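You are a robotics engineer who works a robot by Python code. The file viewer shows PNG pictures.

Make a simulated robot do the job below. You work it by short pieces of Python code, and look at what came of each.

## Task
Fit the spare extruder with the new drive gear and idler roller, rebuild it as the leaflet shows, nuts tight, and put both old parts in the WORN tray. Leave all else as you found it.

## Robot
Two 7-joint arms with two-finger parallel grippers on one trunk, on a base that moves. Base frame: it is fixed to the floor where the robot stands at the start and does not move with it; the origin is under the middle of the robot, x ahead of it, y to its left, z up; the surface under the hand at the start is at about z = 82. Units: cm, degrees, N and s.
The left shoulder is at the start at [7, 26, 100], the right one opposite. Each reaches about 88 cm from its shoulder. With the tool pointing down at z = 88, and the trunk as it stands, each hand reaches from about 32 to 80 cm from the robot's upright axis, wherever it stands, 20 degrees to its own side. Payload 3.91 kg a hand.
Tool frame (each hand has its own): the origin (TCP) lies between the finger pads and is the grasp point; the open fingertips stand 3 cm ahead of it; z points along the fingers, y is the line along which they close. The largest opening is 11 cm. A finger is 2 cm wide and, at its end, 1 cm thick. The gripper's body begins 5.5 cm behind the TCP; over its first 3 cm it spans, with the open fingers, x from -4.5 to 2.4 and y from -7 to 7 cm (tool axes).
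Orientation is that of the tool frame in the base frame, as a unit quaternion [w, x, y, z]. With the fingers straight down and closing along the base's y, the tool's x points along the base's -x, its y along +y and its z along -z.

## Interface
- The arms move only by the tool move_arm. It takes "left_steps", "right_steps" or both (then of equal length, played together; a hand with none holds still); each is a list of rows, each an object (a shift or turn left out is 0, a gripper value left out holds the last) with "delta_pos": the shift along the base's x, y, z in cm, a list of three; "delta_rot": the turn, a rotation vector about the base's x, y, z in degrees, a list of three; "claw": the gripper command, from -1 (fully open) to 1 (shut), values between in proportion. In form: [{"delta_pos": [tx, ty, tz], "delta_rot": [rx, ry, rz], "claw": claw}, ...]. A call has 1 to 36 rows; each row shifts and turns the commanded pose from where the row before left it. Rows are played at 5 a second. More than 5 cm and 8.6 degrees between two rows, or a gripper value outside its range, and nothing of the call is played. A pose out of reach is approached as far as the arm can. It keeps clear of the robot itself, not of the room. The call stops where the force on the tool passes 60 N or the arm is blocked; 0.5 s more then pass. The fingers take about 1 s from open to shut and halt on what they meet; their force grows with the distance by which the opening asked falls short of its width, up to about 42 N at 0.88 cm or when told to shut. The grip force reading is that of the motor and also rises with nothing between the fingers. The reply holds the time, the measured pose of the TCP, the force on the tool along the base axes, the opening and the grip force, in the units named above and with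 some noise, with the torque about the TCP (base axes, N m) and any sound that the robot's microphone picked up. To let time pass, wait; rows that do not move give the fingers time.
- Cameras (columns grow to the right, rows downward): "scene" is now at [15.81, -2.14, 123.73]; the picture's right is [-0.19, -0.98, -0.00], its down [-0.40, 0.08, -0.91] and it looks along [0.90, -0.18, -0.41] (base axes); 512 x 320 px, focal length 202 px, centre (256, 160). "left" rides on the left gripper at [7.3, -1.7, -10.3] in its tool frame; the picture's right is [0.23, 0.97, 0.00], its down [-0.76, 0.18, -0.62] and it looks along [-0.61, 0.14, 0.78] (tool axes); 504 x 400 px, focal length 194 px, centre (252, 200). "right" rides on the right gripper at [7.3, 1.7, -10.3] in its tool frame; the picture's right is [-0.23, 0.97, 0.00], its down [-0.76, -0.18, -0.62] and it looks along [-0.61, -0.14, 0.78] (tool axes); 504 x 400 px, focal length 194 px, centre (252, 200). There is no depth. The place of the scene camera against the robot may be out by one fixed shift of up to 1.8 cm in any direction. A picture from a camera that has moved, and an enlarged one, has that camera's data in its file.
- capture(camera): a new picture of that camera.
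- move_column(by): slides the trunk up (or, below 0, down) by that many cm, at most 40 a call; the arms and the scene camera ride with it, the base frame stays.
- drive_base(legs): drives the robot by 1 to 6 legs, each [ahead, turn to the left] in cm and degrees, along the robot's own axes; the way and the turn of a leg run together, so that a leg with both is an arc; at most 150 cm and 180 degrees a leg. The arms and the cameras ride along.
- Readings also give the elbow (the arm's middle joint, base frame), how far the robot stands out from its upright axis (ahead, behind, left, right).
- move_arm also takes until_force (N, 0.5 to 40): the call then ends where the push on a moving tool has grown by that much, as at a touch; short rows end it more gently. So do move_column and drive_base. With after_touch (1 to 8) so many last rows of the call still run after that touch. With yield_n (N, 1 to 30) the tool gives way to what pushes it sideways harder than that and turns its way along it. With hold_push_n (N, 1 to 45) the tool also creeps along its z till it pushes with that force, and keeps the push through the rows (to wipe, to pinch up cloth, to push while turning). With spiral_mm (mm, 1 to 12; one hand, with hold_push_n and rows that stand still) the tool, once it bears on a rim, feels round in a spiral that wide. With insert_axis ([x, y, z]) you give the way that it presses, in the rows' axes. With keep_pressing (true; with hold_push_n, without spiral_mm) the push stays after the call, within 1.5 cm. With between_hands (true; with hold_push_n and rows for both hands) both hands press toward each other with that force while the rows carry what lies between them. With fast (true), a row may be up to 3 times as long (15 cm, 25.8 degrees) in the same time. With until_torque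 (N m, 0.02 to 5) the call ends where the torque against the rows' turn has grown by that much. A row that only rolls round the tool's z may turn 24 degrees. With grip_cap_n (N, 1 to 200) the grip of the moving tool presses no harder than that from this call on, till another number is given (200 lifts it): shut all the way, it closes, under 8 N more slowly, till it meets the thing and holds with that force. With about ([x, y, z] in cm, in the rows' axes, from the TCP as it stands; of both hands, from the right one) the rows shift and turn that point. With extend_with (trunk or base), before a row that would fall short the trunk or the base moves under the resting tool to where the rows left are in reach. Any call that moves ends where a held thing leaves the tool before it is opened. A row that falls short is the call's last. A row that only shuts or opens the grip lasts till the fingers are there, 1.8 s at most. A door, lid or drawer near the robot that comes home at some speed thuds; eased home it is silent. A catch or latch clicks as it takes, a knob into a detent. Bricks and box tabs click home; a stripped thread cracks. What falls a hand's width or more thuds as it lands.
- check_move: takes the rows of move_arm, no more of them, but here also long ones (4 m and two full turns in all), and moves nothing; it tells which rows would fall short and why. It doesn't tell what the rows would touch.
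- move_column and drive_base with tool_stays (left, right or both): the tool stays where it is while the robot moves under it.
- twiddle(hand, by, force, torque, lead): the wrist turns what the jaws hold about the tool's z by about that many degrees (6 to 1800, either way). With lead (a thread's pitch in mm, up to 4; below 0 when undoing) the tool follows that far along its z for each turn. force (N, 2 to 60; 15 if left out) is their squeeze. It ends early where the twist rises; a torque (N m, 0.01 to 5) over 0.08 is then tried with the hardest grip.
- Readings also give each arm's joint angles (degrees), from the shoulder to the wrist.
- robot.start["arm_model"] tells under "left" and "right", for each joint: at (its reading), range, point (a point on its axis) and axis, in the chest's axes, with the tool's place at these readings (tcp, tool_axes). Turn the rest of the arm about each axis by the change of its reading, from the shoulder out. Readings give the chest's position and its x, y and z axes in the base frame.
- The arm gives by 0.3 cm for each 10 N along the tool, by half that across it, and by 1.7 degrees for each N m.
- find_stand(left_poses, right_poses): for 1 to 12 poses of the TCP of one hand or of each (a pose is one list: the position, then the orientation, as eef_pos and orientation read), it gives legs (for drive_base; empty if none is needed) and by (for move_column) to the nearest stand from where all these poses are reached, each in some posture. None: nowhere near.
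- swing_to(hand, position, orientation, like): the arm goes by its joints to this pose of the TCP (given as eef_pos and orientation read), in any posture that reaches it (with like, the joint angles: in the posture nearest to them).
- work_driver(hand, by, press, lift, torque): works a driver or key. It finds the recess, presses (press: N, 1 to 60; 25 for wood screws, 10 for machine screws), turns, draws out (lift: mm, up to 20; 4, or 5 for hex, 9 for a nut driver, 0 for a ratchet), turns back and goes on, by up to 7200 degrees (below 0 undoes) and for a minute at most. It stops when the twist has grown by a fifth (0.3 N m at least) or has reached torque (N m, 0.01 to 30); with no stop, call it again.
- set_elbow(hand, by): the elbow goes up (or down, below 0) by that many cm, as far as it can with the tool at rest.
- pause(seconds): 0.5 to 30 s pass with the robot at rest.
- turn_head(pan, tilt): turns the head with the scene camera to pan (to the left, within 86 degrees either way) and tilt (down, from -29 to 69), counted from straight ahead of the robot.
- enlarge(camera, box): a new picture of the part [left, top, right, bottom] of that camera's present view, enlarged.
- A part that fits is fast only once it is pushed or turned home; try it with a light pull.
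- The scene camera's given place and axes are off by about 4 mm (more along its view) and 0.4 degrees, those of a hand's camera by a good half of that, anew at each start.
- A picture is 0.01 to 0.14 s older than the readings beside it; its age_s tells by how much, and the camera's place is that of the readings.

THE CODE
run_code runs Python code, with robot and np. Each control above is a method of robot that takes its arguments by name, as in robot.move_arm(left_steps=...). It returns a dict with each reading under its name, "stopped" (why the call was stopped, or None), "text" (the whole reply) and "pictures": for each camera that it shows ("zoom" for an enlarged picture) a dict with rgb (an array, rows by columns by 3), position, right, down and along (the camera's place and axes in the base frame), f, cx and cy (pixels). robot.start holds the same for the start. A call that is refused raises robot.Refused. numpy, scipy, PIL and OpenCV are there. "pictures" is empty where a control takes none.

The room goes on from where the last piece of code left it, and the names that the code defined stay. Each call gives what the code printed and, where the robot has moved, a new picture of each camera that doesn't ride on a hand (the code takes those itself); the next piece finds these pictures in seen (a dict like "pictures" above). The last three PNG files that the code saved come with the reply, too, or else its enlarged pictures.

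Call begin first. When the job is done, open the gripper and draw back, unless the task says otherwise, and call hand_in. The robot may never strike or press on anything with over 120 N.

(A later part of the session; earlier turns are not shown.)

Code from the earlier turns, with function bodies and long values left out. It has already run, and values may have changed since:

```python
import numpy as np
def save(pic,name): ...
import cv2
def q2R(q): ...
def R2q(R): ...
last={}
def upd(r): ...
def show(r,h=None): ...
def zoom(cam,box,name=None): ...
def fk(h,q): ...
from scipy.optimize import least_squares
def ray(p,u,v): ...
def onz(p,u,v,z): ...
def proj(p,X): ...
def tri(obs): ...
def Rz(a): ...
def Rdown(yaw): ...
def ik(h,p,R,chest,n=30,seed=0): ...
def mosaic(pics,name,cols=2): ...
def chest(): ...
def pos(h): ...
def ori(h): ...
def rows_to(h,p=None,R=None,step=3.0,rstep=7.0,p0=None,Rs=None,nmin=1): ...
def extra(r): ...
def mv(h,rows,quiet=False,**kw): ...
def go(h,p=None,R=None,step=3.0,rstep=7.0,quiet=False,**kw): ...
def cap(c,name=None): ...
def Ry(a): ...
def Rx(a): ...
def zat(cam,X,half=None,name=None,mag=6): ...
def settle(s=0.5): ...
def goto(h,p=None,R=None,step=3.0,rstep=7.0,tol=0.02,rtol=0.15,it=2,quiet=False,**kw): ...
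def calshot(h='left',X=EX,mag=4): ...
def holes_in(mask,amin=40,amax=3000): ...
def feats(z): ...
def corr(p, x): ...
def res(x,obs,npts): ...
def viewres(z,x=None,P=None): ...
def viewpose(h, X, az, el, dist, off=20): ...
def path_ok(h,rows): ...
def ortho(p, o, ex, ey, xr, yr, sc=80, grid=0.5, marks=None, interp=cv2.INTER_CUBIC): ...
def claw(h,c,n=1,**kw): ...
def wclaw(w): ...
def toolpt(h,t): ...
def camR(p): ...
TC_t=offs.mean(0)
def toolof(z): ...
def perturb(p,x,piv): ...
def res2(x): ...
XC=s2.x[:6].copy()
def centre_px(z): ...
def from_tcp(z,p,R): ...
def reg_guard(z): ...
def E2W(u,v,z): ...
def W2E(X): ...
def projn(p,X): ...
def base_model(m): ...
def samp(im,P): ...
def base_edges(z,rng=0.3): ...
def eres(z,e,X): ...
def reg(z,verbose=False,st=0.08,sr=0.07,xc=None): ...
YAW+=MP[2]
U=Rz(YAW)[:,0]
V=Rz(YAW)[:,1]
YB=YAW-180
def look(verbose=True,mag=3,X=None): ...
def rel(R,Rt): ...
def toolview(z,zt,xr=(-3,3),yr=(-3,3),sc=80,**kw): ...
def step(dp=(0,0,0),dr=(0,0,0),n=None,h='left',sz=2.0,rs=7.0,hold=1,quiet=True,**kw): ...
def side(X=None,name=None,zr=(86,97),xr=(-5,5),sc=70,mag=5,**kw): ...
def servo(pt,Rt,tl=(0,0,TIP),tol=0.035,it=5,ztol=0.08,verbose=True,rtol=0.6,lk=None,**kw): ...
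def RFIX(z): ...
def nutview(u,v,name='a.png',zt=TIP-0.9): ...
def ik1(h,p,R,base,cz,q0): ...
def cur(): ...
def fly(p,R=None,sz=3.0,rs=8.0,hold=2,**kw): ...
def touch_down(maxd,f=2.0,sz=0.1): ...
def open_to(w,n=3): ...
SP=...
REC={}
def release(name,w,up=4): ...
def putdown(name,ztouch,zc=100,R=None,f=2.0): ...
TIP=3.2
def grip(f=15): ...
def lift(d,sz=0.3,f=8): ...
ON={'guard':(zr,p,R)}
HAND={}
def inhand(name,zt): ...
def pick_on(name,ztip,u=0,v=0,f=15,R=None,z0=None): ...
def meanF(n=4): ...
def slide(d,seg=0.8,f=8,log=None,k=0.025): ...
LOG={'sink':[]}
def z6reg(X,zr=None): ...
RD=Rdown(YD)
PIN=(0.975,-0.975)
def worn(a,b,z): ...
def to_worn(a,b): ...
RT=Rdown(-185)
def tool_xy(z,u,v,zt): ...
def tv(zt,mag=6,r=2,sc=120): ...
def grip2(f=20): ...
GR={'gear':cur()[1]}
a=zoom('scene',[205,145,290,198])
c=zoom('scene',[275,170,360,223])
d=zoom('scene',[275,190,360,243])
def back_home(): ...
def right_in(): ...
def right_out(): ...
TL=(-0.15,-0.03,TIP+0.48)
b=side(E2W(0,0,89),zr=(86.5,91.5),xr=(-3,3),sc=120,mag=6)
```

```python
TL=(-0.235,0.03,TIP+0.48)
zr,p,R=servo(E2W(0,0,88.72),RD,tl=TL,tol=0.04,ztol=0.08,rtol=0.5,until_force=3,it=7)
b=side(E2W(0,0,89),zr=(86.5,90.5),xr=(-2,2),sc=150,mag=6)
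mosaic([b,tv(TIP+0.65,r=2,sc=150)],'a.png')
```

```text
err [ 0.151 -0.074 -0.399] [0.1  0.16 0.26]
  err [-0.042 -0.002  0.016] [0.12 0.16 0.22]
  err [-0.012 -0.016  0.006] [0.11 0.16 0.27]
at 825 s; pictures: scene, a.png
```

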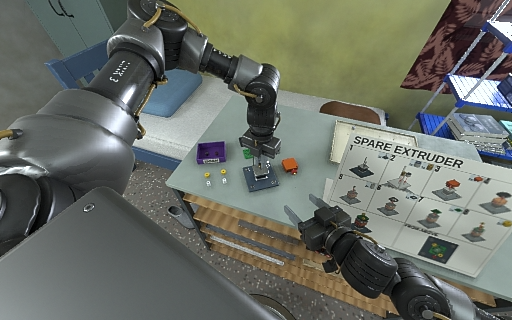

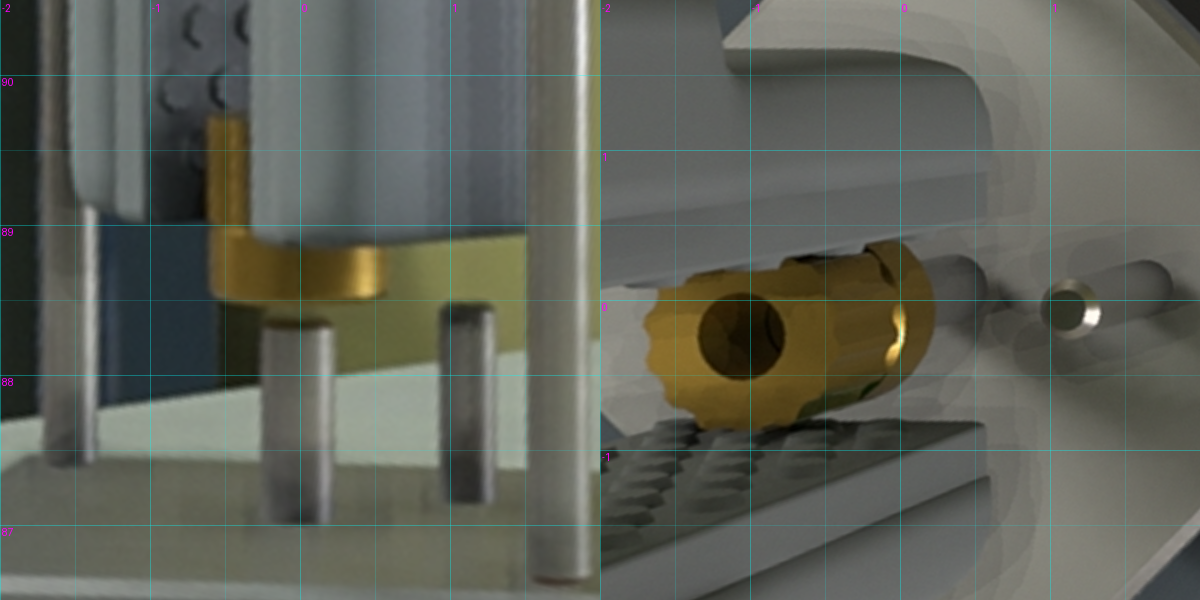

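```python
def descend(d,f=3.0,sz=0.08,tl=None,Rt=None):
    n=int(np.ceil(d/sz)); r=mv('left',[{'delta_pos':[0,0,-d/n]}]*n,quiet=True,until_force=f); F=meanF()
    zr,p,R=look(False); t=np.array((0,0,TIP) if tl is None else tl)
    print('  desc stop',bool(r['stopped']),'pt',W2E(p+R@t).round(3),'F',(Rz(-YAW)@F).round(1),'w',last['left_width'])
    return bool(r['stopped']),W2E(p+R@t),F
st,pt,F=descend(0.6,tl=TL)
b=side(E2W(0,0,89),zr=(86.5,90.5),xr=(-2,2),sc=150,mag=6)
mosaic([b,tv(TIP-0.9,r=2,sc=150)],'a.png')
```

```text
> stopped in row 4 (left hand): the force on the tool changed by as much as was asked; the commanded pose now lies on the row's line, as far along as the tool got
  desc stop True pt [-0.012  0.007 88.509] F [ 0.2  0.2 -0.2] w 1.13
at 827 s; pictures: scene, a.png
```

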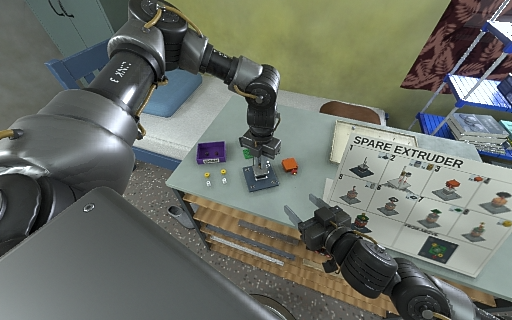

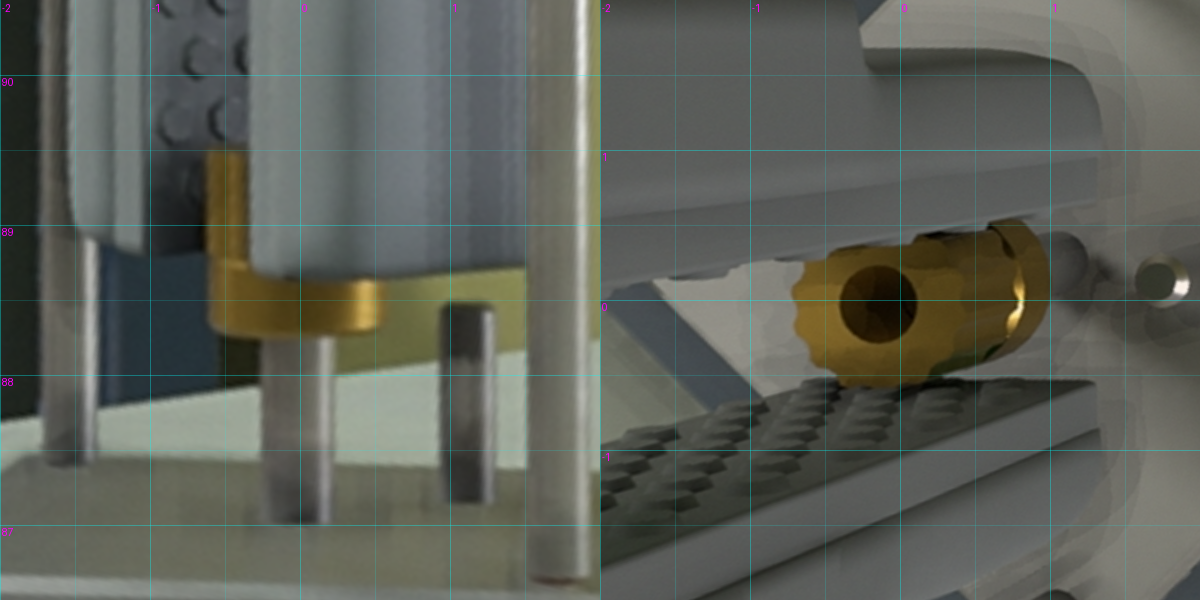

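```python
st,pt,F=descend(0.5,tl=TL)
if st: st,pt,F=descend(0.5,f=5,tl=TL)
b=side(E2W(0,0,89),zr=(86.5,90.5),xr=(-2,2),sc=150,mag=6)
mosaic([b,tv(TIP-0.9,r=2,sc=150)],'a.png')
```

```text
desc stop False pt [-0.008  0.017 88.085] F [ 0.   0.2 -0. ] w 1.13
at 830 s; pictures: scene, a.png
```

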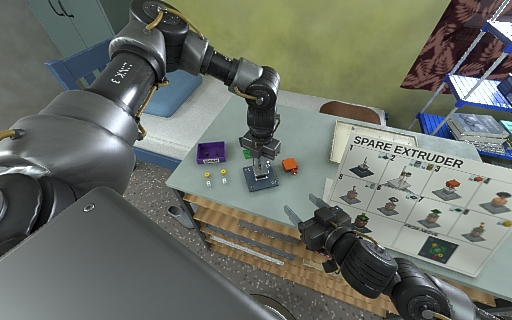

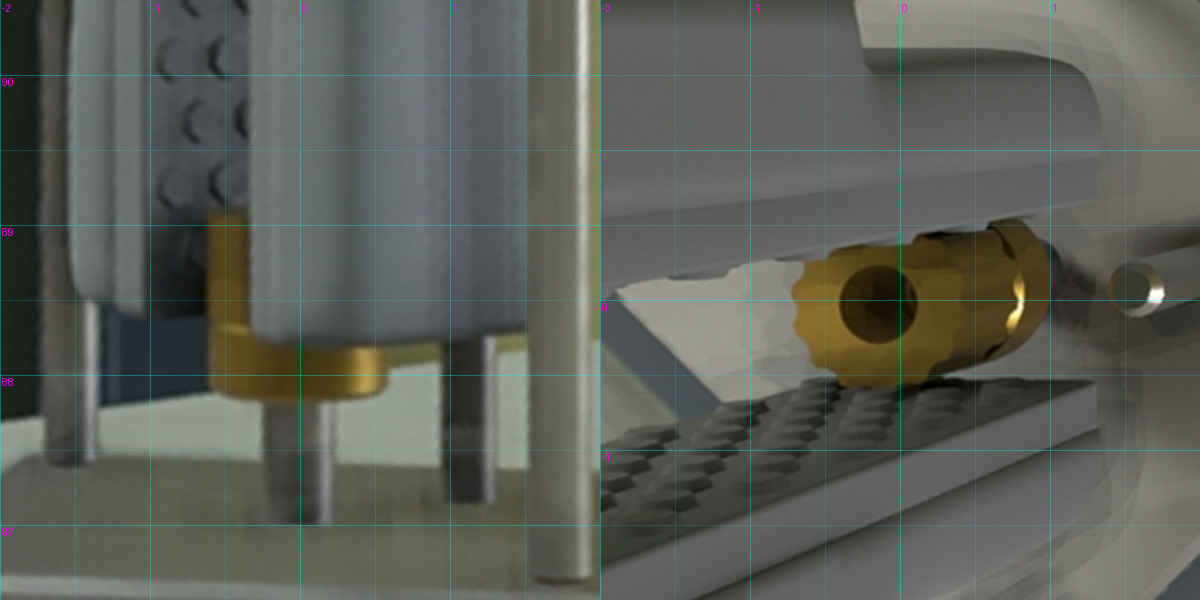

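```python
st,pt,F=descend(1.2,f=5,tl=TL)
if st and pt[2]<87.4:
    open_to(1.8); step([0,0,2],sz=0.4,until_force=3); step([0,0,5.5],sz=0.7,until_force=3)
    zr,p,R=look()
    z6=z6reg(E2W(0,0,88.3),zr)
    b=side(E2W(0,0,89),zr=(86.5,90.5),xr=(-2,2),sc=150,mag=6)
    mosaic([b,ortho(z6,E2W(0,0,88.55),U,V,(-2,2),(-2,2),sc=150)],'a.png')
```

```text
> stopped in row 14 (left hand): the force on the tool changed by as much as was asked; the commanded pose now lies on the row's line, as far along as the tool got
  desc stop True pt [-0.013  0.028 87.253] F [-0.2  0.2  0.4] w 1.13
reg [-0.09  -0.033  0.046 -0.007  0.003 -0.154] n 251 rms 0.22
at 840 s; pictures: scene, a.png
```

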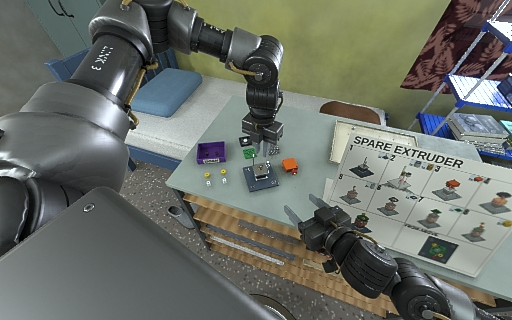

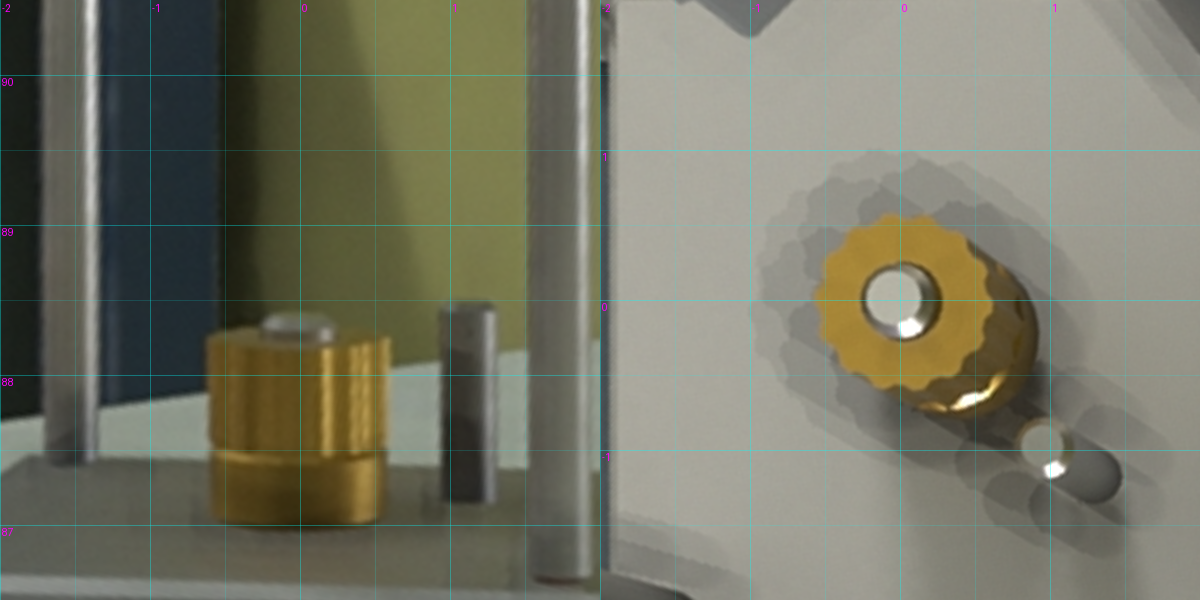

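```python
if right_out():
    fly(E2W(0,0,104),Rdown(-165)); fly([63.8,30,104],Rdown(-150))
    r=upd(robot.move_column(by=137-chest()[2])); extra(r); print(r['chest position'],r['left_eef_pos'],r['left_elbow'])
    h=r['robot x, y, heading'][2]
    r=upd(robot.drive_base(legs=[[0,-60-h]])); extra(r); print(r['robot x, y, heading'],r['left_eef_pos'],r['stopped'])
    if not r['stopped']:
        r=upd(robot.drive_base(legs=[[15.8,0]])); extra(r); print(r['robot x, y, heading'],r['left_eef_pos'],r['stopped'])
    upd(robot.turn_head(pan=50,tilt=48))
    fly([88,-24,113],RT); print(last['left_elbow'],last['left_joint angles'])
    r=upd(robot.move_column(by=-14,until_force=8)); extra(r); print(r['chest position'],r['left_eef_pos'],r['left_elbow'])
    open_to(2.8,1)
    print(robot.check_move(left_steps=rows_to('left',[98,-21.1,94],RT)+[{'delta_pos':[0,0,-8.6]}])['text'])
```

```text
t 843.8 stopped: None
right [33.11, -29.9, 99.14] [-0.001, -0.498, 0.867, 0.001] F [-0.6, 0.1, -0.2] T [-0.01, 0.03, 0.0] w 7.01 g 0.0 J [109.2, 28.8, -115.7, 139.9, -66.9, -1.0, 121.3]
[3.82, -0.11, 136.9] [63.89, 29.83, 115.85] [46.37, 45.55, 146.99]
[3.91, -0.09, -59.0] [68.18, -19.34, 115.84] None
[11.44, -13.54, -58.9] [76.39, -32.91, 115.85] None
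[75.25, -4.18, 143.8] [118.6, 63.6, -132.6, 79.5, -76.0, 15.3, -22.8]
[11.86, -13.78, 123.19] [87.86, -23.8, 98.97] [74.98, -4.22, 129.99]
every row is in reach
at 867 s; pictures: scene
```

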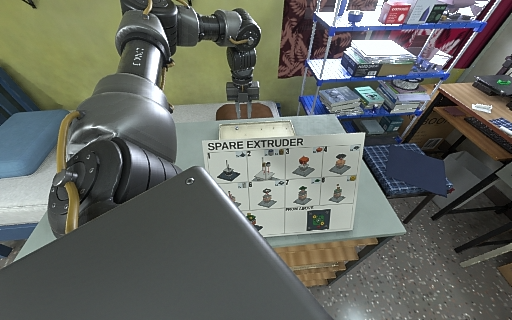

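```python
fly([98,-21.1,93],RT,sz=2,until_force=6); print(last['left_elbow'],last['left_joint angles'],last['chest position'])
z=zat('left',[98,-21.1,83],mag=2.5); 
RL1=zat('left',[98,-21.1,83],mag=6)
mosaic([z,RL1],'a.png')
```

```text
[75.2, -11.97, 124.53] [97.9, 53.8, -133.6, 39.8, -67.7, 30.9, -45.5] [11.86, -13.77, 123.19]
at 873 s; pictures: scene, a.png
```

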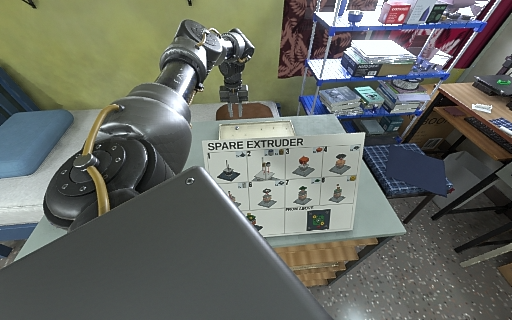

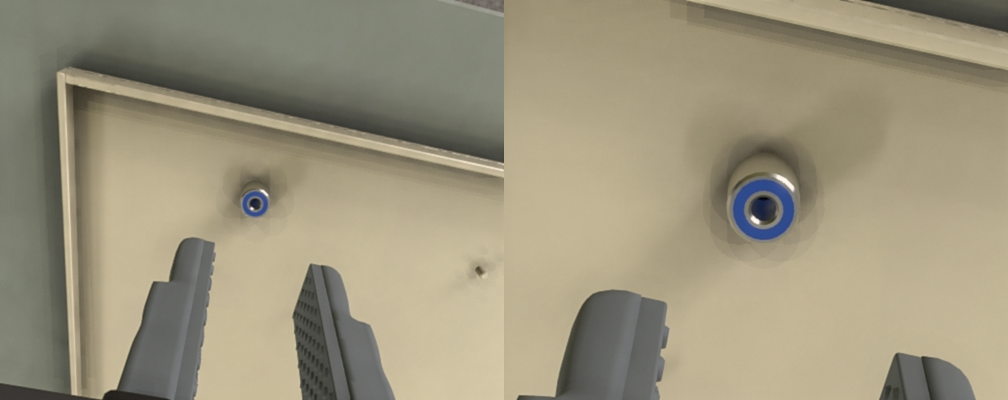

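```python
Xr=onz(corr(RL1,XC),763.5-504,209.5,83.35); print(Xr)
fly([Xr[0],Xr[1],88.2],RT,sz=1.0,until_force=4); print(last['left_elbow'],last['left_joint angles'])
fly([Xr[0],Xr[1],86.2],RT,sz=0.5,until_force=3); print(cur()[0]-Xr)
touch_down(1.6); zfl=cur()[0][2]; print('floor tcp z',zfl,last['left_elbow'],last['left_joint angles'])
step([0,0,0.42],hold=2)
print(cur()[0][2]-zfl, cur()[1][:,2].round(4))
mosaic([tv(TIP-0.75)],'a.png',1)
```

```text
[ 98.01288575 -21.166949    83.35      ]
[74.56, -14.52, 120.4] [87.5, 50.2, -130.1, 30.0, -64.5, 34.7, -47.6]
[ 0.06089699 -0.13720896  2.82809297]
  > stopped in row 10 (left hand): the force on the tool changed by as much as was asked; the commanded pose now lies on the row's line, as far along as the tool got
  touch: True z 85.33 F [-0.13, 0.05, 0.67] w 2.8
floor tcp z 85.33001576800959 [74.51, -14.63, 118.38] [83.0, 49.2, -128.9, 28.3, -60.6, 35.0, -45.8]
0.45885795510724847 [ 0.0039 -0.0014 -1.    ]
at 881 s; pictures: scene, a.png
```

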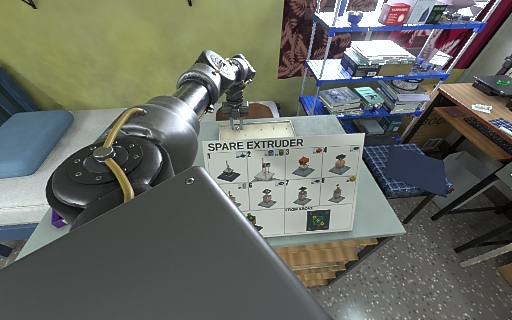

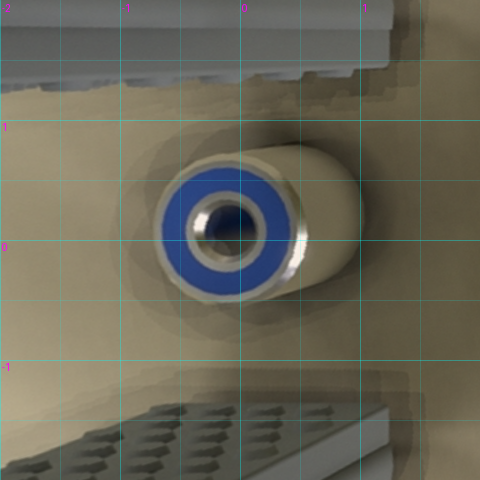

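```python
R_=cur()[1]; step(-R_[:,1]*0.09,hold=2)
a=tv(TIP-0.75)
grip2(20)
GR['roller']=cur()[1]; print(np.round(GR['roller'][:,2],4))
b=tv(TIP-0.75)
slide(1.2,seg=0.6); step([0,0,4]); print(last['left_elbow'])
c=tv(TIP-0.75); mosaic([a,b,c],'a.png',3)
```

```text
grip w 1.26 1.2 g 19.2 F [0.22, -0.18, 0.63]
[ 0.0023  0.0013 -1.    ]
  slide z 86.43 F [-0.1  0.2 -0.4] 
  slide z 86.97 F [ 0.2 -0.4  0.1] 
[75.06, -13.18, 122.42]
at 890 s; pictures: scene, a.png
```

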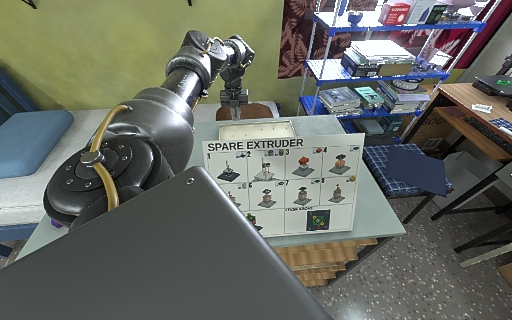

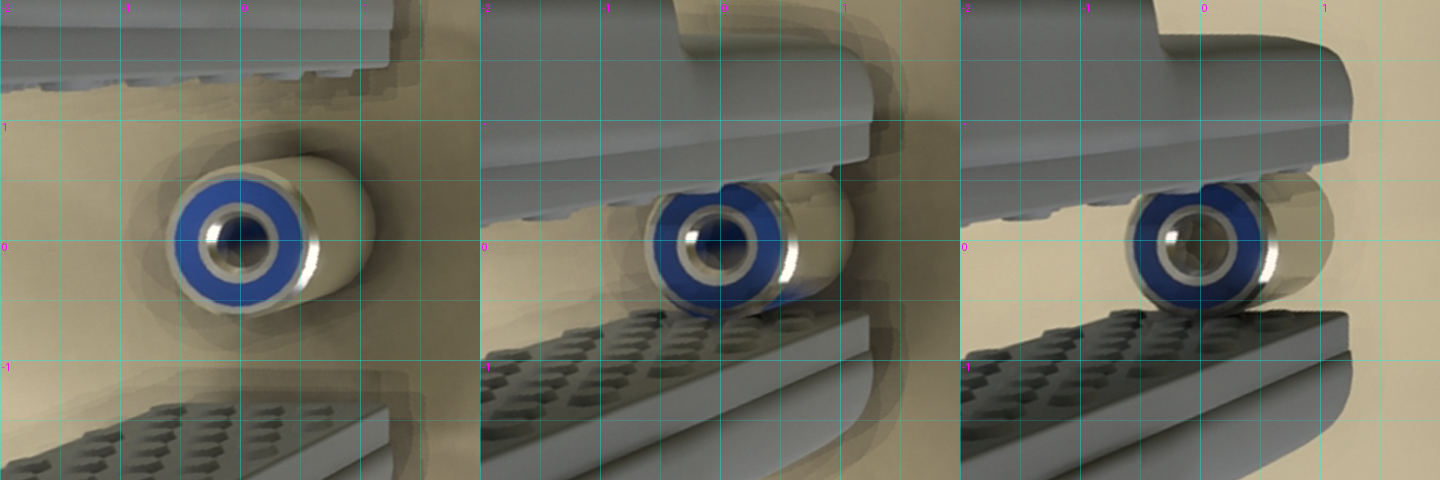

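```python
fly([92,-22,98],RT); back_home(); right_in()
TL=(-0.10,0.03,TIP+0.42)
zr,p,R=servo(E2W(*PIN,94.2),RD,tl=TL,tol=0.06,ztol=0.2,rtol=0.4)
step([0,0,-4.6],sz=0.5,until_force=3)
zr,p,R=servo(E2W(*PIN,88.85),RD,tl=TL,tol=0.04,ztol=0.08,rtol=0.5,until_force=3,it=7)
b=side(E2W(*PIN,89),zr=(86.5,90.5),xr=(-2,2),sc=150,mag=6)
mosaic([b,tv(TIP+0.65,r=2,sc=150)],'a.png')
```

```text
[74.45, -9.39, 146.59] 1.2
[4.2, -1.03, -14.5] [64.0, 30.81, 114.95] [34.47, -29.96, 110.68] None
t 906.5 stopped: None
left [59.54, 12.61, 101.95] [0.004, 0.993, -0.119, -0.001] F [0.0, 0.2, 0.1] T [0.0, -0.01, 0.02] w 1.2 g 18.9 J [112.0, 35.6, -118.3, 109.9, -69.6, 11.8, -17.3]
right [34.38, -29.93, 98.72] [-0.001, -0.511, 0.86, -0.001] F [0.2, 0.0, 0.4] T [-0.02, -0.02, 0.01] w 7.01 g 0.0 J [109.0, 28.3, -116.5, 139.7, -66.4, -1.7, 121.3]
t 915.6 stopped: None
right [44.27, -3.56, 95.63] [0.507, -0.3, 0.785, 0.194] F [0.7, -0.2, -0.7] T [0.05, -0.06, -0.01] w 7.01 g 0.0 J [42.7, 22.5, -87.9, 126.3, 5.6, -54.0, 46.9]
[25.32, -45.18, 99.22]
  err [ 1.228 -1.069 -4.151] [-0.19  0.03  0.38]
  err [-0.192 -0.062 -0.051] [-0.35 -0.1   0.37]
  err [ 0.021 -0.057 -0.039] [-0.2  -0.11  0.32]
  err [ 0.009 -0.062 -0.049] [-0.19 -0.12  0.31]
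  err [ 0.044  0.062 -0.023] [-0.24  0.02  0.33]
  err [-0.002 -0.032 -0.02 ] [-0.21 -0.01  0.34]
  err [-0.127 -0.002 -0.785] [-0.3  -0.01  0.31]
  err [-0.05  -0.035  0.   ] [-0.22 -0.11  0.33]
  err [-0.039 -0.041  0.002] [-0.23 -0.13  0.33]
  err [ 0.058  0.024 -0.075] [-0.13 -0.02  0.36]
  err [ 0.004  0.05  -0.022] [-0.15 -0.02  0.36]
  err [-0.003  0.057  0.008] [-0.23 -0.02  0.34]
  err [-0.004  0.06  -0.001] [-0.22 -0.01  0.34]
  err [ 0.047 -0.067  0.013] [-0.16  0.02  0.34]
at 928 s; pictures: scene, a.png
```

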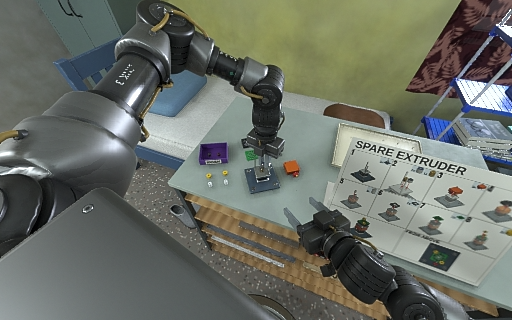

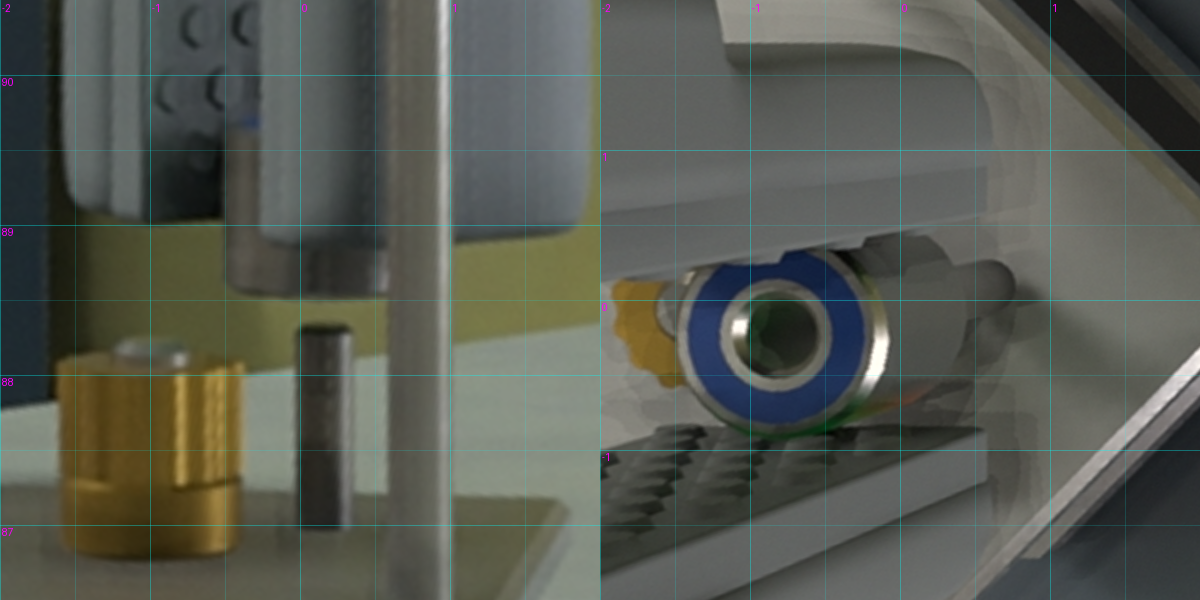

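```python
st,pt,F=descend(0.7,tl=TL)
if st: st,pt,F=descend(0.4,tl=TL)
b=side(E2W(*PIN,89),zr=(86.5,90.5),xr=(-2,2),sc=150,mag=6)
mosaic([b,tv(TIP-0.75,r=2,sc=150)],'a.png')
```

```text
desc stop False pt [ 0.962 -0.928 88.079] F [-0.   0.1 -0.1] w 1.2
at 931 s; pictures: scene, a.png
```

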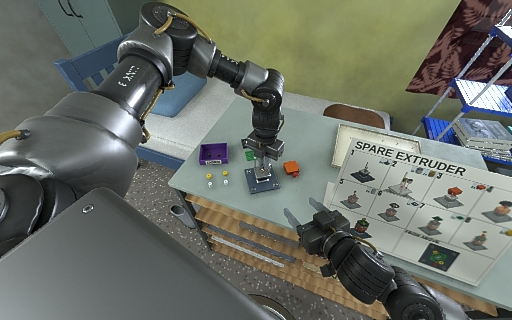

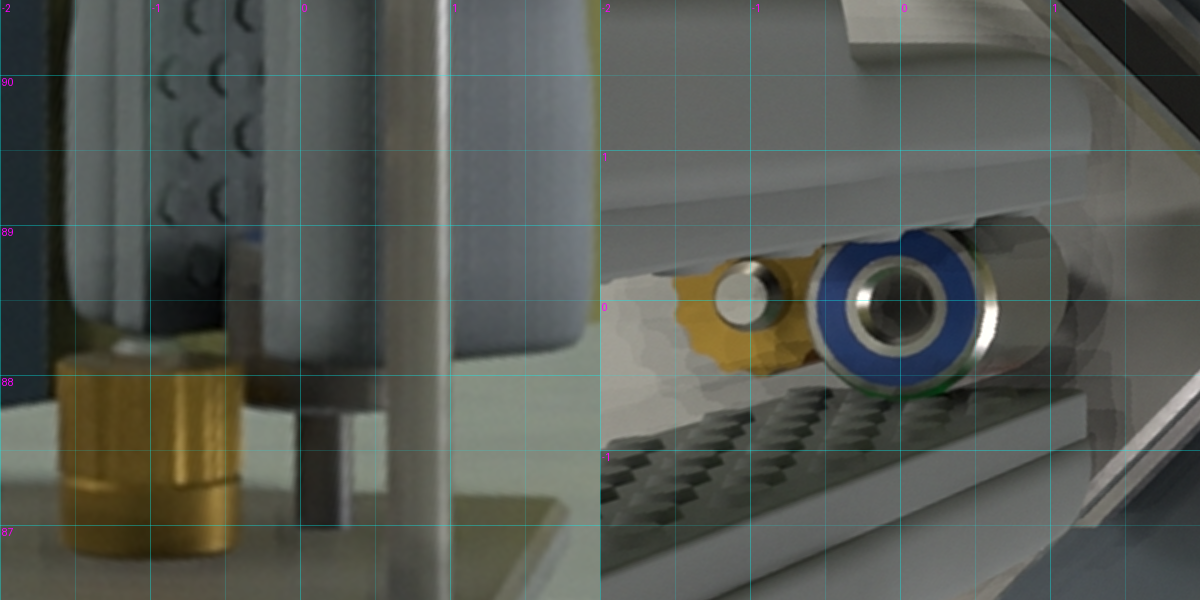

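```python
st,pt,F=descend(1.2,f=5,tl=TL)
if st and pt[2]<87.45:
    open_to(1.9); step([0,0,2],sz=0.4,until_force=3); step([0,0,5.5],sz=0.7,until_force=3)
    zr,p,R=look()
    z6=z6reg(E2W(0.5,-0.5,88.3),zr)
    b=side(E2W(0.5,-0.5,89),zr=(86.5,90.5),xr=(-2,2),sc=150,mag=6)
    mosaic([b,ortho(z6,E2W(0,0,88.5),U,V,(-1.5,2.5),(-2.5,1.5),sc=150)],'a.png')
```

```text
> stopped in row 15 (left hand): the force on the tool changed by as much as was asked; the commanded pose now lies on the row's line, as far along as the tool got
  desc stop True pt [ 0.966 -0.924 87.283] F [-0.3  0.3  0.5] w 1.2
reg [-0.031 -0.031  0.165 -0.015  0.003 -0.205] n 239 rms 0.26
at 941 s; pictures: scene, a.png
```

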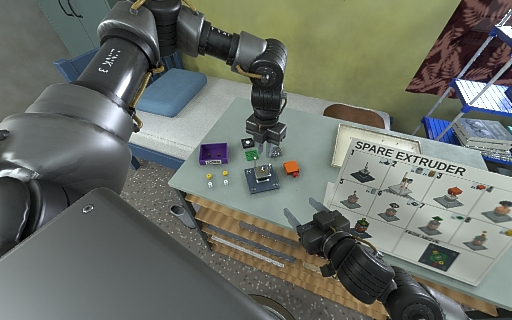

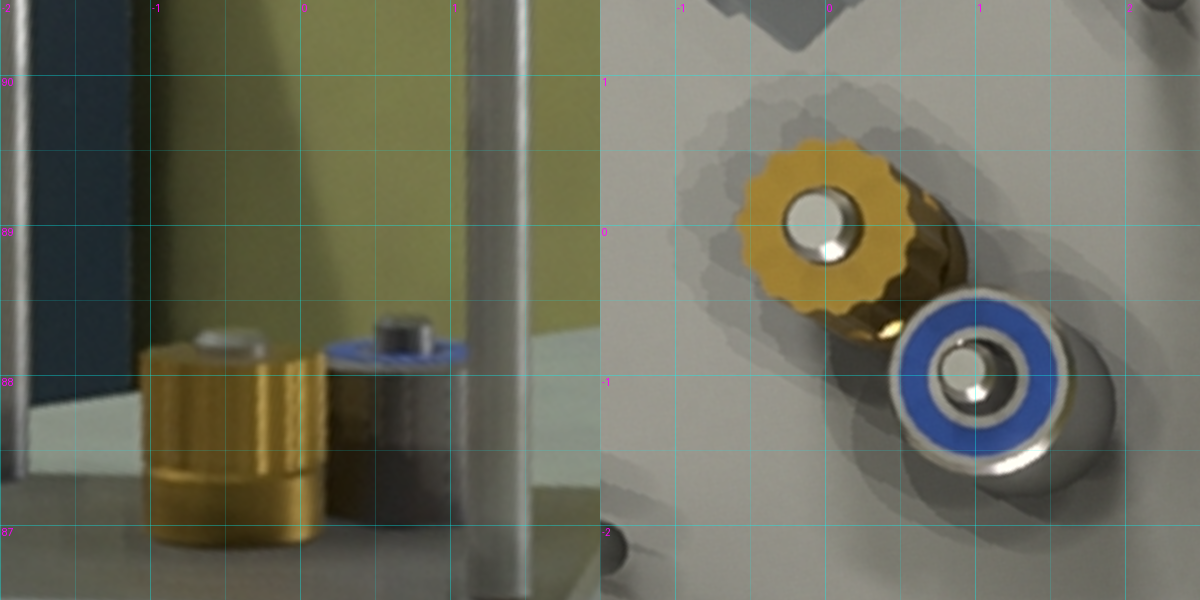

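```python
def fit_hole(im,c,r,sc=100,x0=-3.5,y1=3.5,rng=0.13):
    im=cv2.GaussianBlur(im.astype(np.float32),(0,0),1.0); c=np.array(c,float)
    for it in range(3):
        th=np.radians(np.arange(0,360,6)); rr=np.arange(r+rng,max(r-rng,0.02),-0.005)
        P=np.stack([(c[0]+np.outer(np.cos(th),rr)-x0)*sc,(y1-c[1]-np.outer(np.sin(th),rr))*sc],-1)
        Sx=samp(im,P); out=np.median(Sx[:,:4].mean(1),0); pts=[]
        for i in range(len(th)):
            d=np.linalg.norm(Sx[i]-Sx[i,:4].mean(0),axis=1); g=np.gradient(d)
            if d.max()<6: continue
            j=np.argmax(g>0.5*g.max()); j2=j+np.argmax(g[j:j+10]); pts.append(c+rr[j2]*np.array([np.cos(th[i]),np.sin(th[i])]))
        pts=np.array(pts)
        s=least_squares(lambda x:np.linalg.norm(pts-x[:2],axis=1)-x[2],[*c,r],loss='cauchy',f_scale=0.01); c=s.x[:2]; rf=s.x[2]; rng=0.09
    return np.r_[c,rf,np.median(np.abs(s.fun))]
def two_holes(z,zt,guess=((1.87,1.95),(-2.13,-2.06))):
    im=toolview(z,zt,xr=(-3.5,3.5),yr=(-3.5,3.5),sc=100,grid=0)
    return np.array([fit_hole(im,g,0.25) for g in guess])
def part_pose(H,zt,span):
    # centre (tool x,y), depth of the face, and turn, from the two holes seen on plane zt; span = their true distance
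    k=span/np.linalg.norm(H[0,:2]-H[1,:2]); cam=np.array([TC_t[0],-TC_t[1]])
    c=cam+(H[:,:2].mean(0)-cam)*k; d=TC_t[2]+(zt-TC_t[2])*k
    return np.array([c[0],-c[1],d]),np.degrees(np.arctan2(*(H[0,:2]-H[1,:2])[::-1]))-45
SPAN=4*np.sqrt(2)
REF={}
for nm in ['house','sink','fan','guard']:
    z,zt=HAND[nm]; H=two_holes(z,zt); REF[nm]=part_pose(H,zt,SPAN); print(nm,H.round(3).tolist(),REF[nm][0].round(3),round(REF[nm][1],2))
def regrasp(name,w,up):
    rec=REC[name]; open_to(w,1)
    fly([*rec['p'][:2],101],rec['R']); fly(rec['p']+[0,0,3.5],rec['R']); fly(rec['p']+[0,0,up+0.3],rec['R'],sz=0.6,until_force=3)
step([0,0,3]); fly(E2W(0,0,101),Rdown(YB))
regrasp('house',6.4,0)
fly(REC['house']['p'],REC['house']['R'],until_force=3)
z=zat('left',toolpt('left',[0,0,2]),mag=3); 
mosaic([toolview(corr(REC['house']['z'],XC),TIP-1.5,xr=(-3.5,3.5),yr=(-3.5,3.5),sc=100),toolview(corr(z,XC),TIP-1.5,xr=(-3.5,3.5),yr=(-3.5,3.5),sc=100)],'a.png')
H=two_holes(corr(z,XC),TIP-1.5); print(H.round(3),part_pose(H,TIP-1.5,SPAN))
```

```text
house [[1.9, 1.95, 0.25, 0.0], [-2.12, -2.087, 0.245, 0.004]] [-0.058  0.056  1.615] 0.13
sink [[1.853, 1.944, 0.258, 0.003], [-2.164, -2.085, 0.25, 0.004]] [-0.113  0.06   2.973] 0.09
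fan [[1.871, 1.939, 0.254, 0.003], [-2.151, -2.073, 0.245, 0.003]] [-0.108  0.059  2.346] -0.07
guard [[1.836, 1.943, 0.249, 0.002], [-2.134, -2.057, 0.251, 0.004]] [-0.177  0.064  2.889] 0.21
[[ 1.939  1.946  0.25   0.001]
 [-2.087 -2.067  0.247  0.002]] (array([-0.03767781,  0.05185671,  1.64078213]), np.float64(-0.0965643970206358))
at 951 s; pictures: scene, a.png
```

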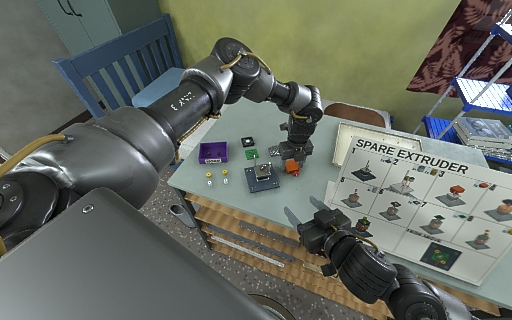

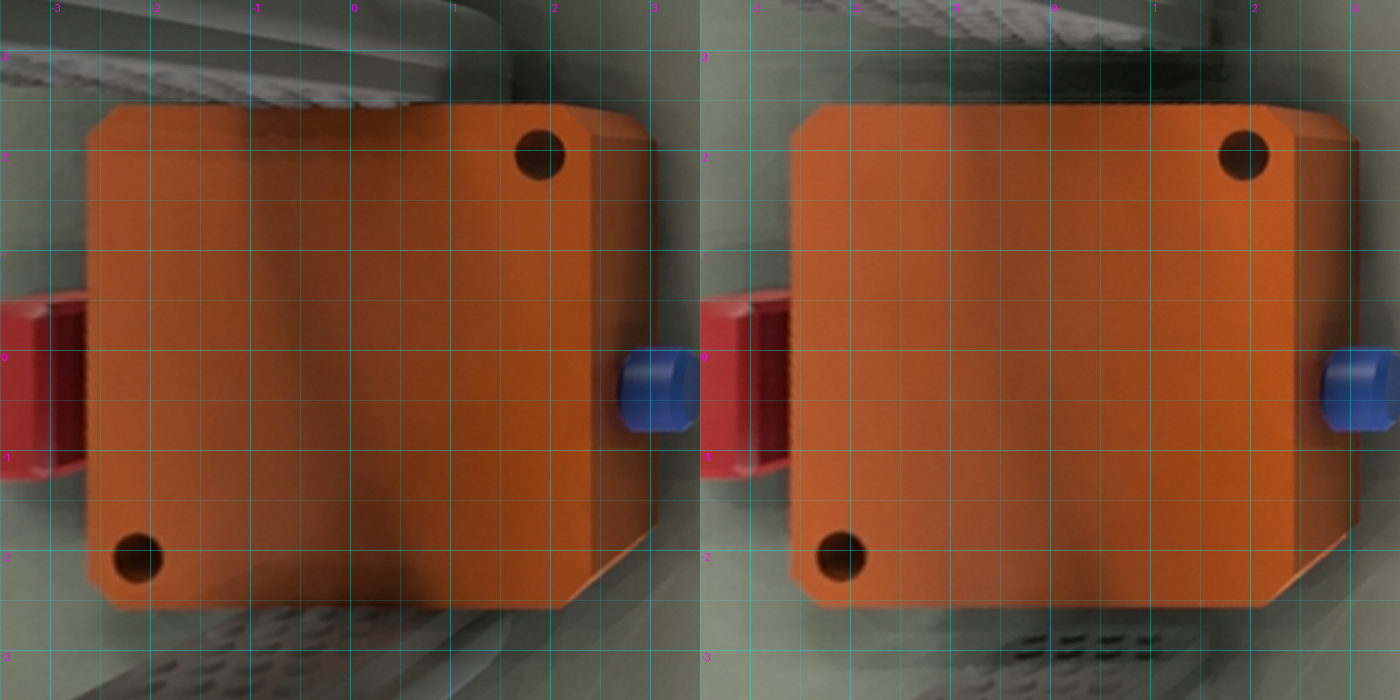

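```python
for nm in ['house','sink']:
    print(nm,np.array([W2E(p+R@REF[nm][0]) for _,p,R,F in LOG[nm]]).round(3).tolist())
for nm in ['house','sink','fan','guard']:
    _,p,R=ON[nm]; print(nm,'seat',W2E(p+R@REF[nm][0]).round(3),rel(R,Rdown(YB)).round(2))
grip2(20); slide(0.6); step([0,0,5]); fly(E2W(*SP['house'],101),Rdown(YB)); fly(E2W(0,0,99),Rdown(YB))
def held(zt):
    z=corr(zat('left',toolpt('left',[0,0,zt]),mag=3),XC); H=two_holes(z,zt); c,a=part_pose(H,zt,SPAN); print('held',H.round(3).tolist(),c.round(3),round(a,2)); return c,a,z
c,a,z=held(TIP-1.5); TH=1.9
TL=c+[0,0,TH]
zr,p,R=servo(E2W(-0.04,-0.04,93.75),Rdown(YB-a+0.13),tl=TL,tol=0.04,ztol=0.08,rtol=0.5,until_force=3,it=6)
b=side(E2W(0,0,93.5),zr=(91,96),xr=(-4,4),sc=120,mag=6)
mosaic([b],'a.png',1); mosaic([tv(TL[2]+0.3,mag=3,r=4,sc=90)],'b.png',1)
```

```text
house [[-0.011, -0.093, 89.65], [-0.059, -0.089, 90.409], [-0.037, -0.005, 91.173], [-0.076, -0.028, 91.9], [-0.068, -0.062, 92.654], [-0.085, -0.077, 93.412], [-0.063, -0.083, 94.158], [-0.036, -0.01, 94.911], [-0.006, -0.127, 95.705]]
sink [[-0.035, -0.09, 90.795], [-0.106, -0.011, 91.491], [-0.063, -0.059, 92.313], [-0.094, 0.051, 93.032], [-0.018, -0.026, 93.758], [-0.035, 0.011, 94.548]]
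house seat [-0.025 -0.09  89.189] [ 0.21 -0.03 -0.02]
sink seat [-0.04  -0.048 89.482] [-0.08  0.44 -0.03]
fan seat [-0.101 -0.008 92.31 ] [-0.16 -0.14 -0.06]
guard seat [-0.127 -0.035 92.581] [-0.17  0.15 -0.29]
  grip w 4.99 4.98 g 19.8 F [0.16, 0.02, -0.07]
  slide z 85.78 F [ 0.1  0.1 -0.6] 
held [[1.87, 1.946, 0.251, 0.001], [-2.184, -2.096, 0.247, 0.003]] [-0.067  0.054  1.555] -0.09
  err [ 0.067  0.111 -1.614] [0.24 0.08 0.54]
  err [ 0.029 -0.112 -0.084] [ 0.38 -0.02  0.52]
  err [ 0.049  0.017 -0.016] [0.2  0.03 0.05]
  err [ 0.029  0.003 -0.017] [0.2  0.03 0.04]
at 964 s; pictures: scene, a.png, b.png
```

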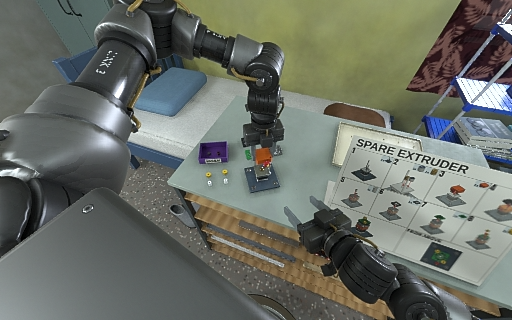

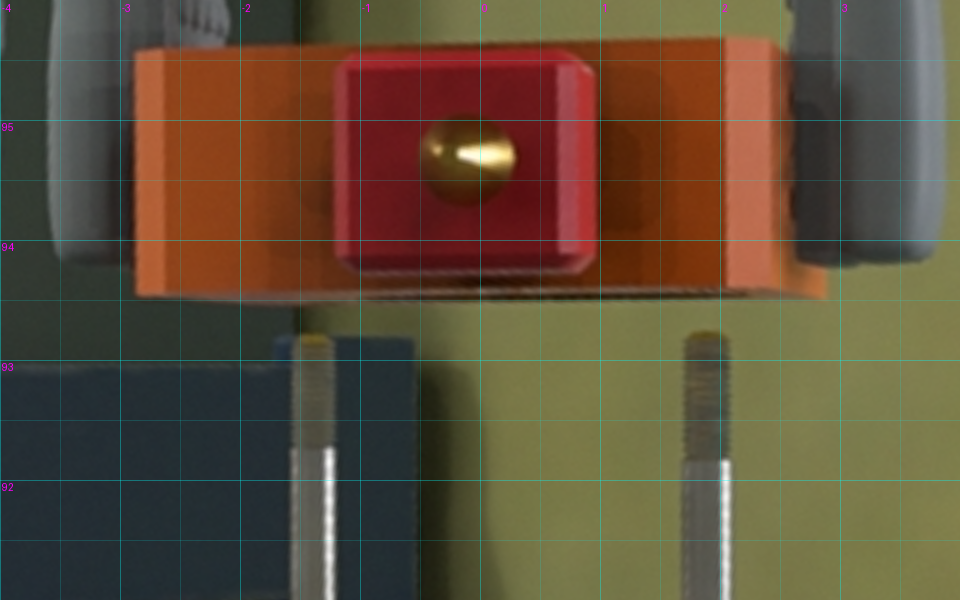

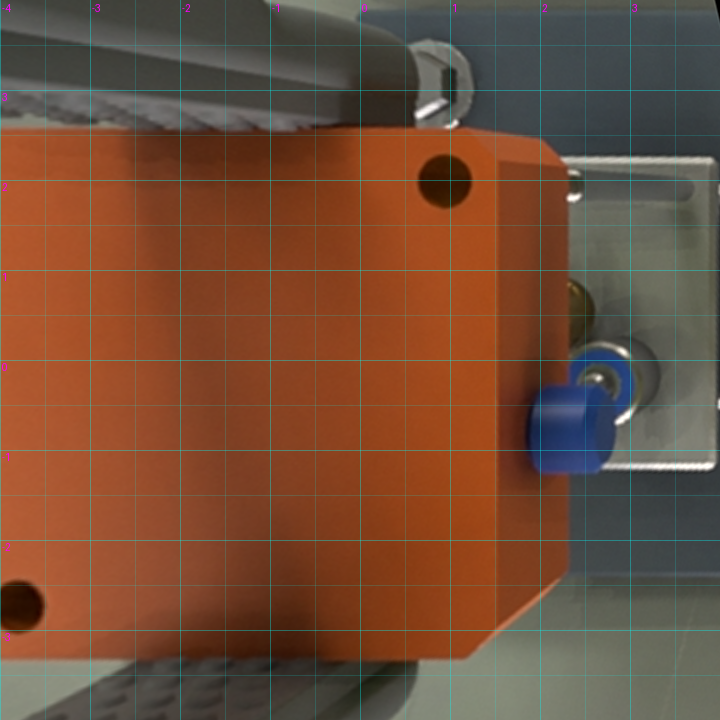

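```python
st,pt,F=descend(1.0,tl=TL)
if st: st,pt,F=descend(0.5,tl=TL)
b=side(E2W(0,0,93),zr=(90,96),xr=(-4,4),sc=100,mag=6)
mosaic([b],'a.png',1)
```

```text
desc stop False pt [ 0.017 -0.    92.701] F [-0.2  0.4 -0.3] w 4.98
at 968 s; pictures: scene, a.png
```

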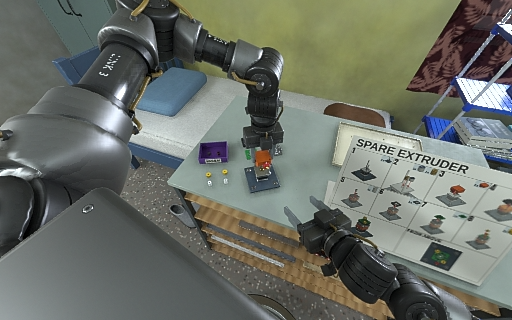

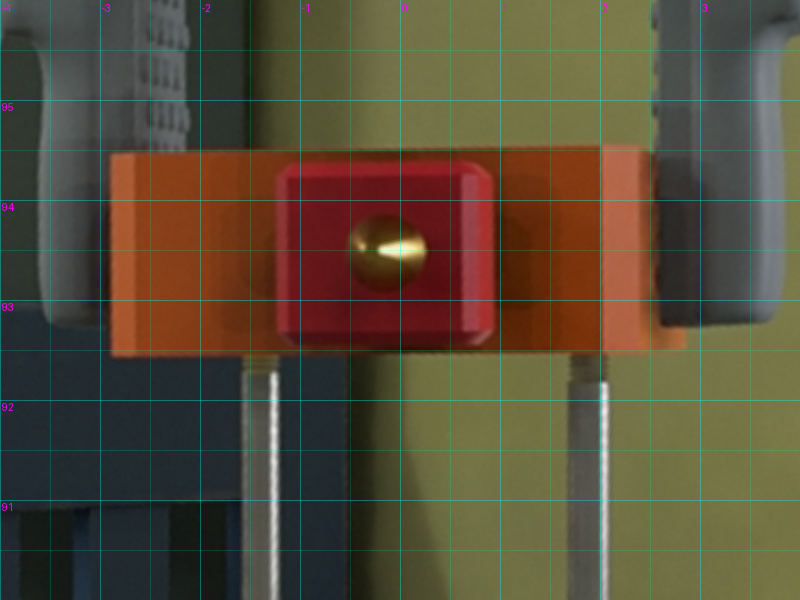

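```python
def seat(tl,zseat,f=4.0,seg=0.9,maxstops=4):
    zr,p,R=look(False); z=(p+R@np.array(tl))[2]; F=meanF(); stops=0
    for i in range(20):
        lat=np.where(np.abs(F[:2])>0.7,np.clip(F[:2]*0.025,-0.1,0.1),0)
        if np.any(lat): step([lat[0],lat[1],0],hold=0)
        st,pt,F=descend(min(seg,max(z-zseat+0.35,0.25)),f=f,sz=0.12 if z-zseat>1.2 else 0.08,tl=tl); z=pt[2]
        if st:
            if z<zseat+0.13: return True
            stops+=1
            if stops>=maxstops: return False
        if z<zseat-0.35: print('past the seat?'); return False
    return False
ok=seat(TL,87.27); print(ok)
b=side(E2W(0,0,89),zr=(86,92),xr=(-4,4),sc=100,mag=6)
mosaic([b],'a.png',1)
```

```text
desc stop False pt [-0.003 -0.091 91.929] F [-0.4  0.4 -0.3] w 4.98
  desc stop False pt [-0.038 -0.053 91.011] F [-0.2  0.1 -0.5] w 4.98
  desc stop False pt [ 0.019 -0.057 90.092] F [-0.3 -0.1 -0.5] w 4.98
  desc stop False pt [-0.044 -0.056 89.22 ] F [-0.2  0.2 -0.4] w 4.98
  desc stop False pt [-0.019 -0.07  88.359] F [ 0.   0.1 -0.4] w 4.98
  desc stop False pt [-0.085 -0.043 87.409] F [ 0.1  0.1 -0.5] w 4.98
  > stopped in row 6 (left hand): the force on the tool changed by as much as was asked; the commanded pose now lies on the row's line, as far along as the tool got
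  desc stop True pt [-0.032 -0.058 87.335] F [-0.2 -0.3  1.1] w 4.98
True
at 989 s; pictures: scene, a.png
```

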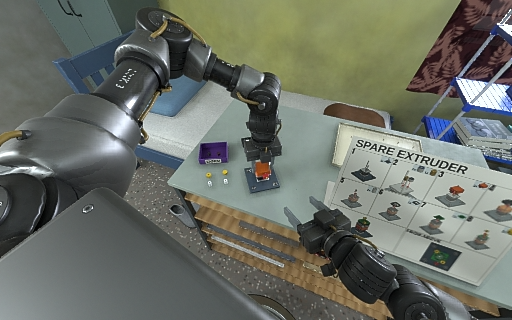

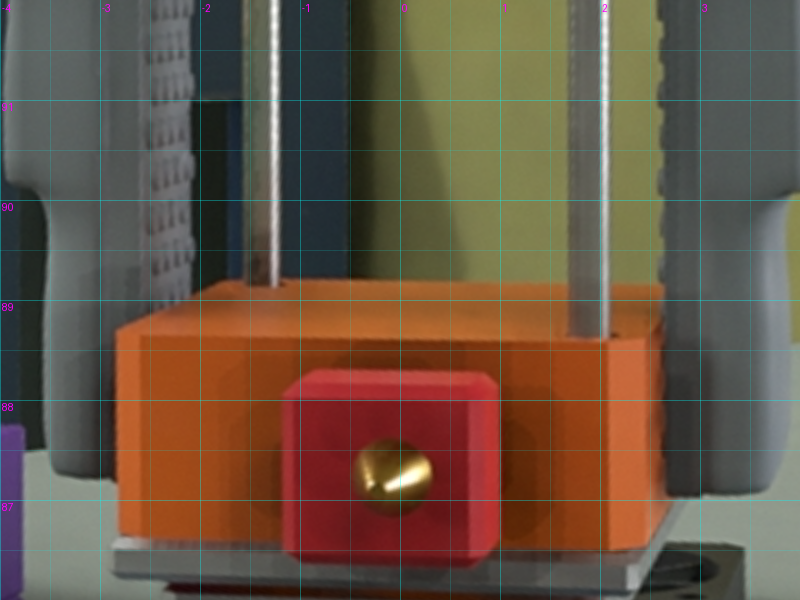

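```python
open_to(6.4); step([0,0,2],sz=0.5,until_force=3); step([0,0,9],sz=1.5)
def fetch_plate(name,zt,up,f=18):
    regrasp(name,6.4,up); fly(REC[name]['p']+[0,0,up],REC[name]['R'],until_force=3)
    for i in range(3):
        z=corr(zat('left',toolpt('left',[0,0,2]),mag=3),XC); H=two_holes(z,zt+up); c,a=part_pose(H,zt+up,SPAN)
        want=REF[name][0]+[0,0,up]; e=c-want; print('on table',H.round(3).tolist(),e.round(3),round(a,2))
        if H[:,3].max()>0.02 or np.abs(e).max()>0.5: save(z,'c.png'); return None
        if np.abs(e[:2]).max()<0.12 and abs(e[2])<0.07: break
        step(cur()[1]@e*0.8,hold=2,until_force=3)
    grip2(f); slide(0.6); step([0,0,5]); fly(E2W(*SP[name],101),Rdown(YB)); fly(E2W(0,0,99),Rdown(YB))
    return held(zt+up)
res_=fetch_plate('sink',TIP-0.15,0.1)
if res_:
    c,a,z=res_; TL=c+[0,0,0.3]
    zr,p,R=servo(E2W(-0.04,-0.04,93.75),Rdown(YB-a+0.1),tl=TL,tol=0.045,ztol=0.08,rtol=0.5,until_force=3,it=6)
    b=side(E2W(0,0,93.5),zr=(91,96),xr=(-4,4),sc=120,mag=6)
    mosaic([b],'a.png',1); mosaic([tv(c[2],mag=3,r=4,sc=90)],'b.png',1)
```

```text
on table [[1.854, 1.991, 0.25, 0.001], [-2.146, -2.054, 0.244, 0.003]] [ 0.009 -0.038  0.001] 0.32
  grip w 4.95 4.95 g 15.9 F [0.1, -0.08, 0.4]
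  slide z 85.53 F [ 0.  -0.1 -0.4] 
held [[1.767, 1.937, 0.258, 0.003], [-2.272, -2.084, 0.251, 0.005]] [-0.196  0.06   3.05 ] -0.13
  err [ 0.067  0.077 -1.957] [-0.02  0.3   0.53]
  err [-0.056 -0.133 -0.023] [0.08 0.11 0.06]
  err [-0.035 -0.013 -0.038] [0.15 0.1  0.07]
at 1013 s; pictures: scene, a.png, b.png
```

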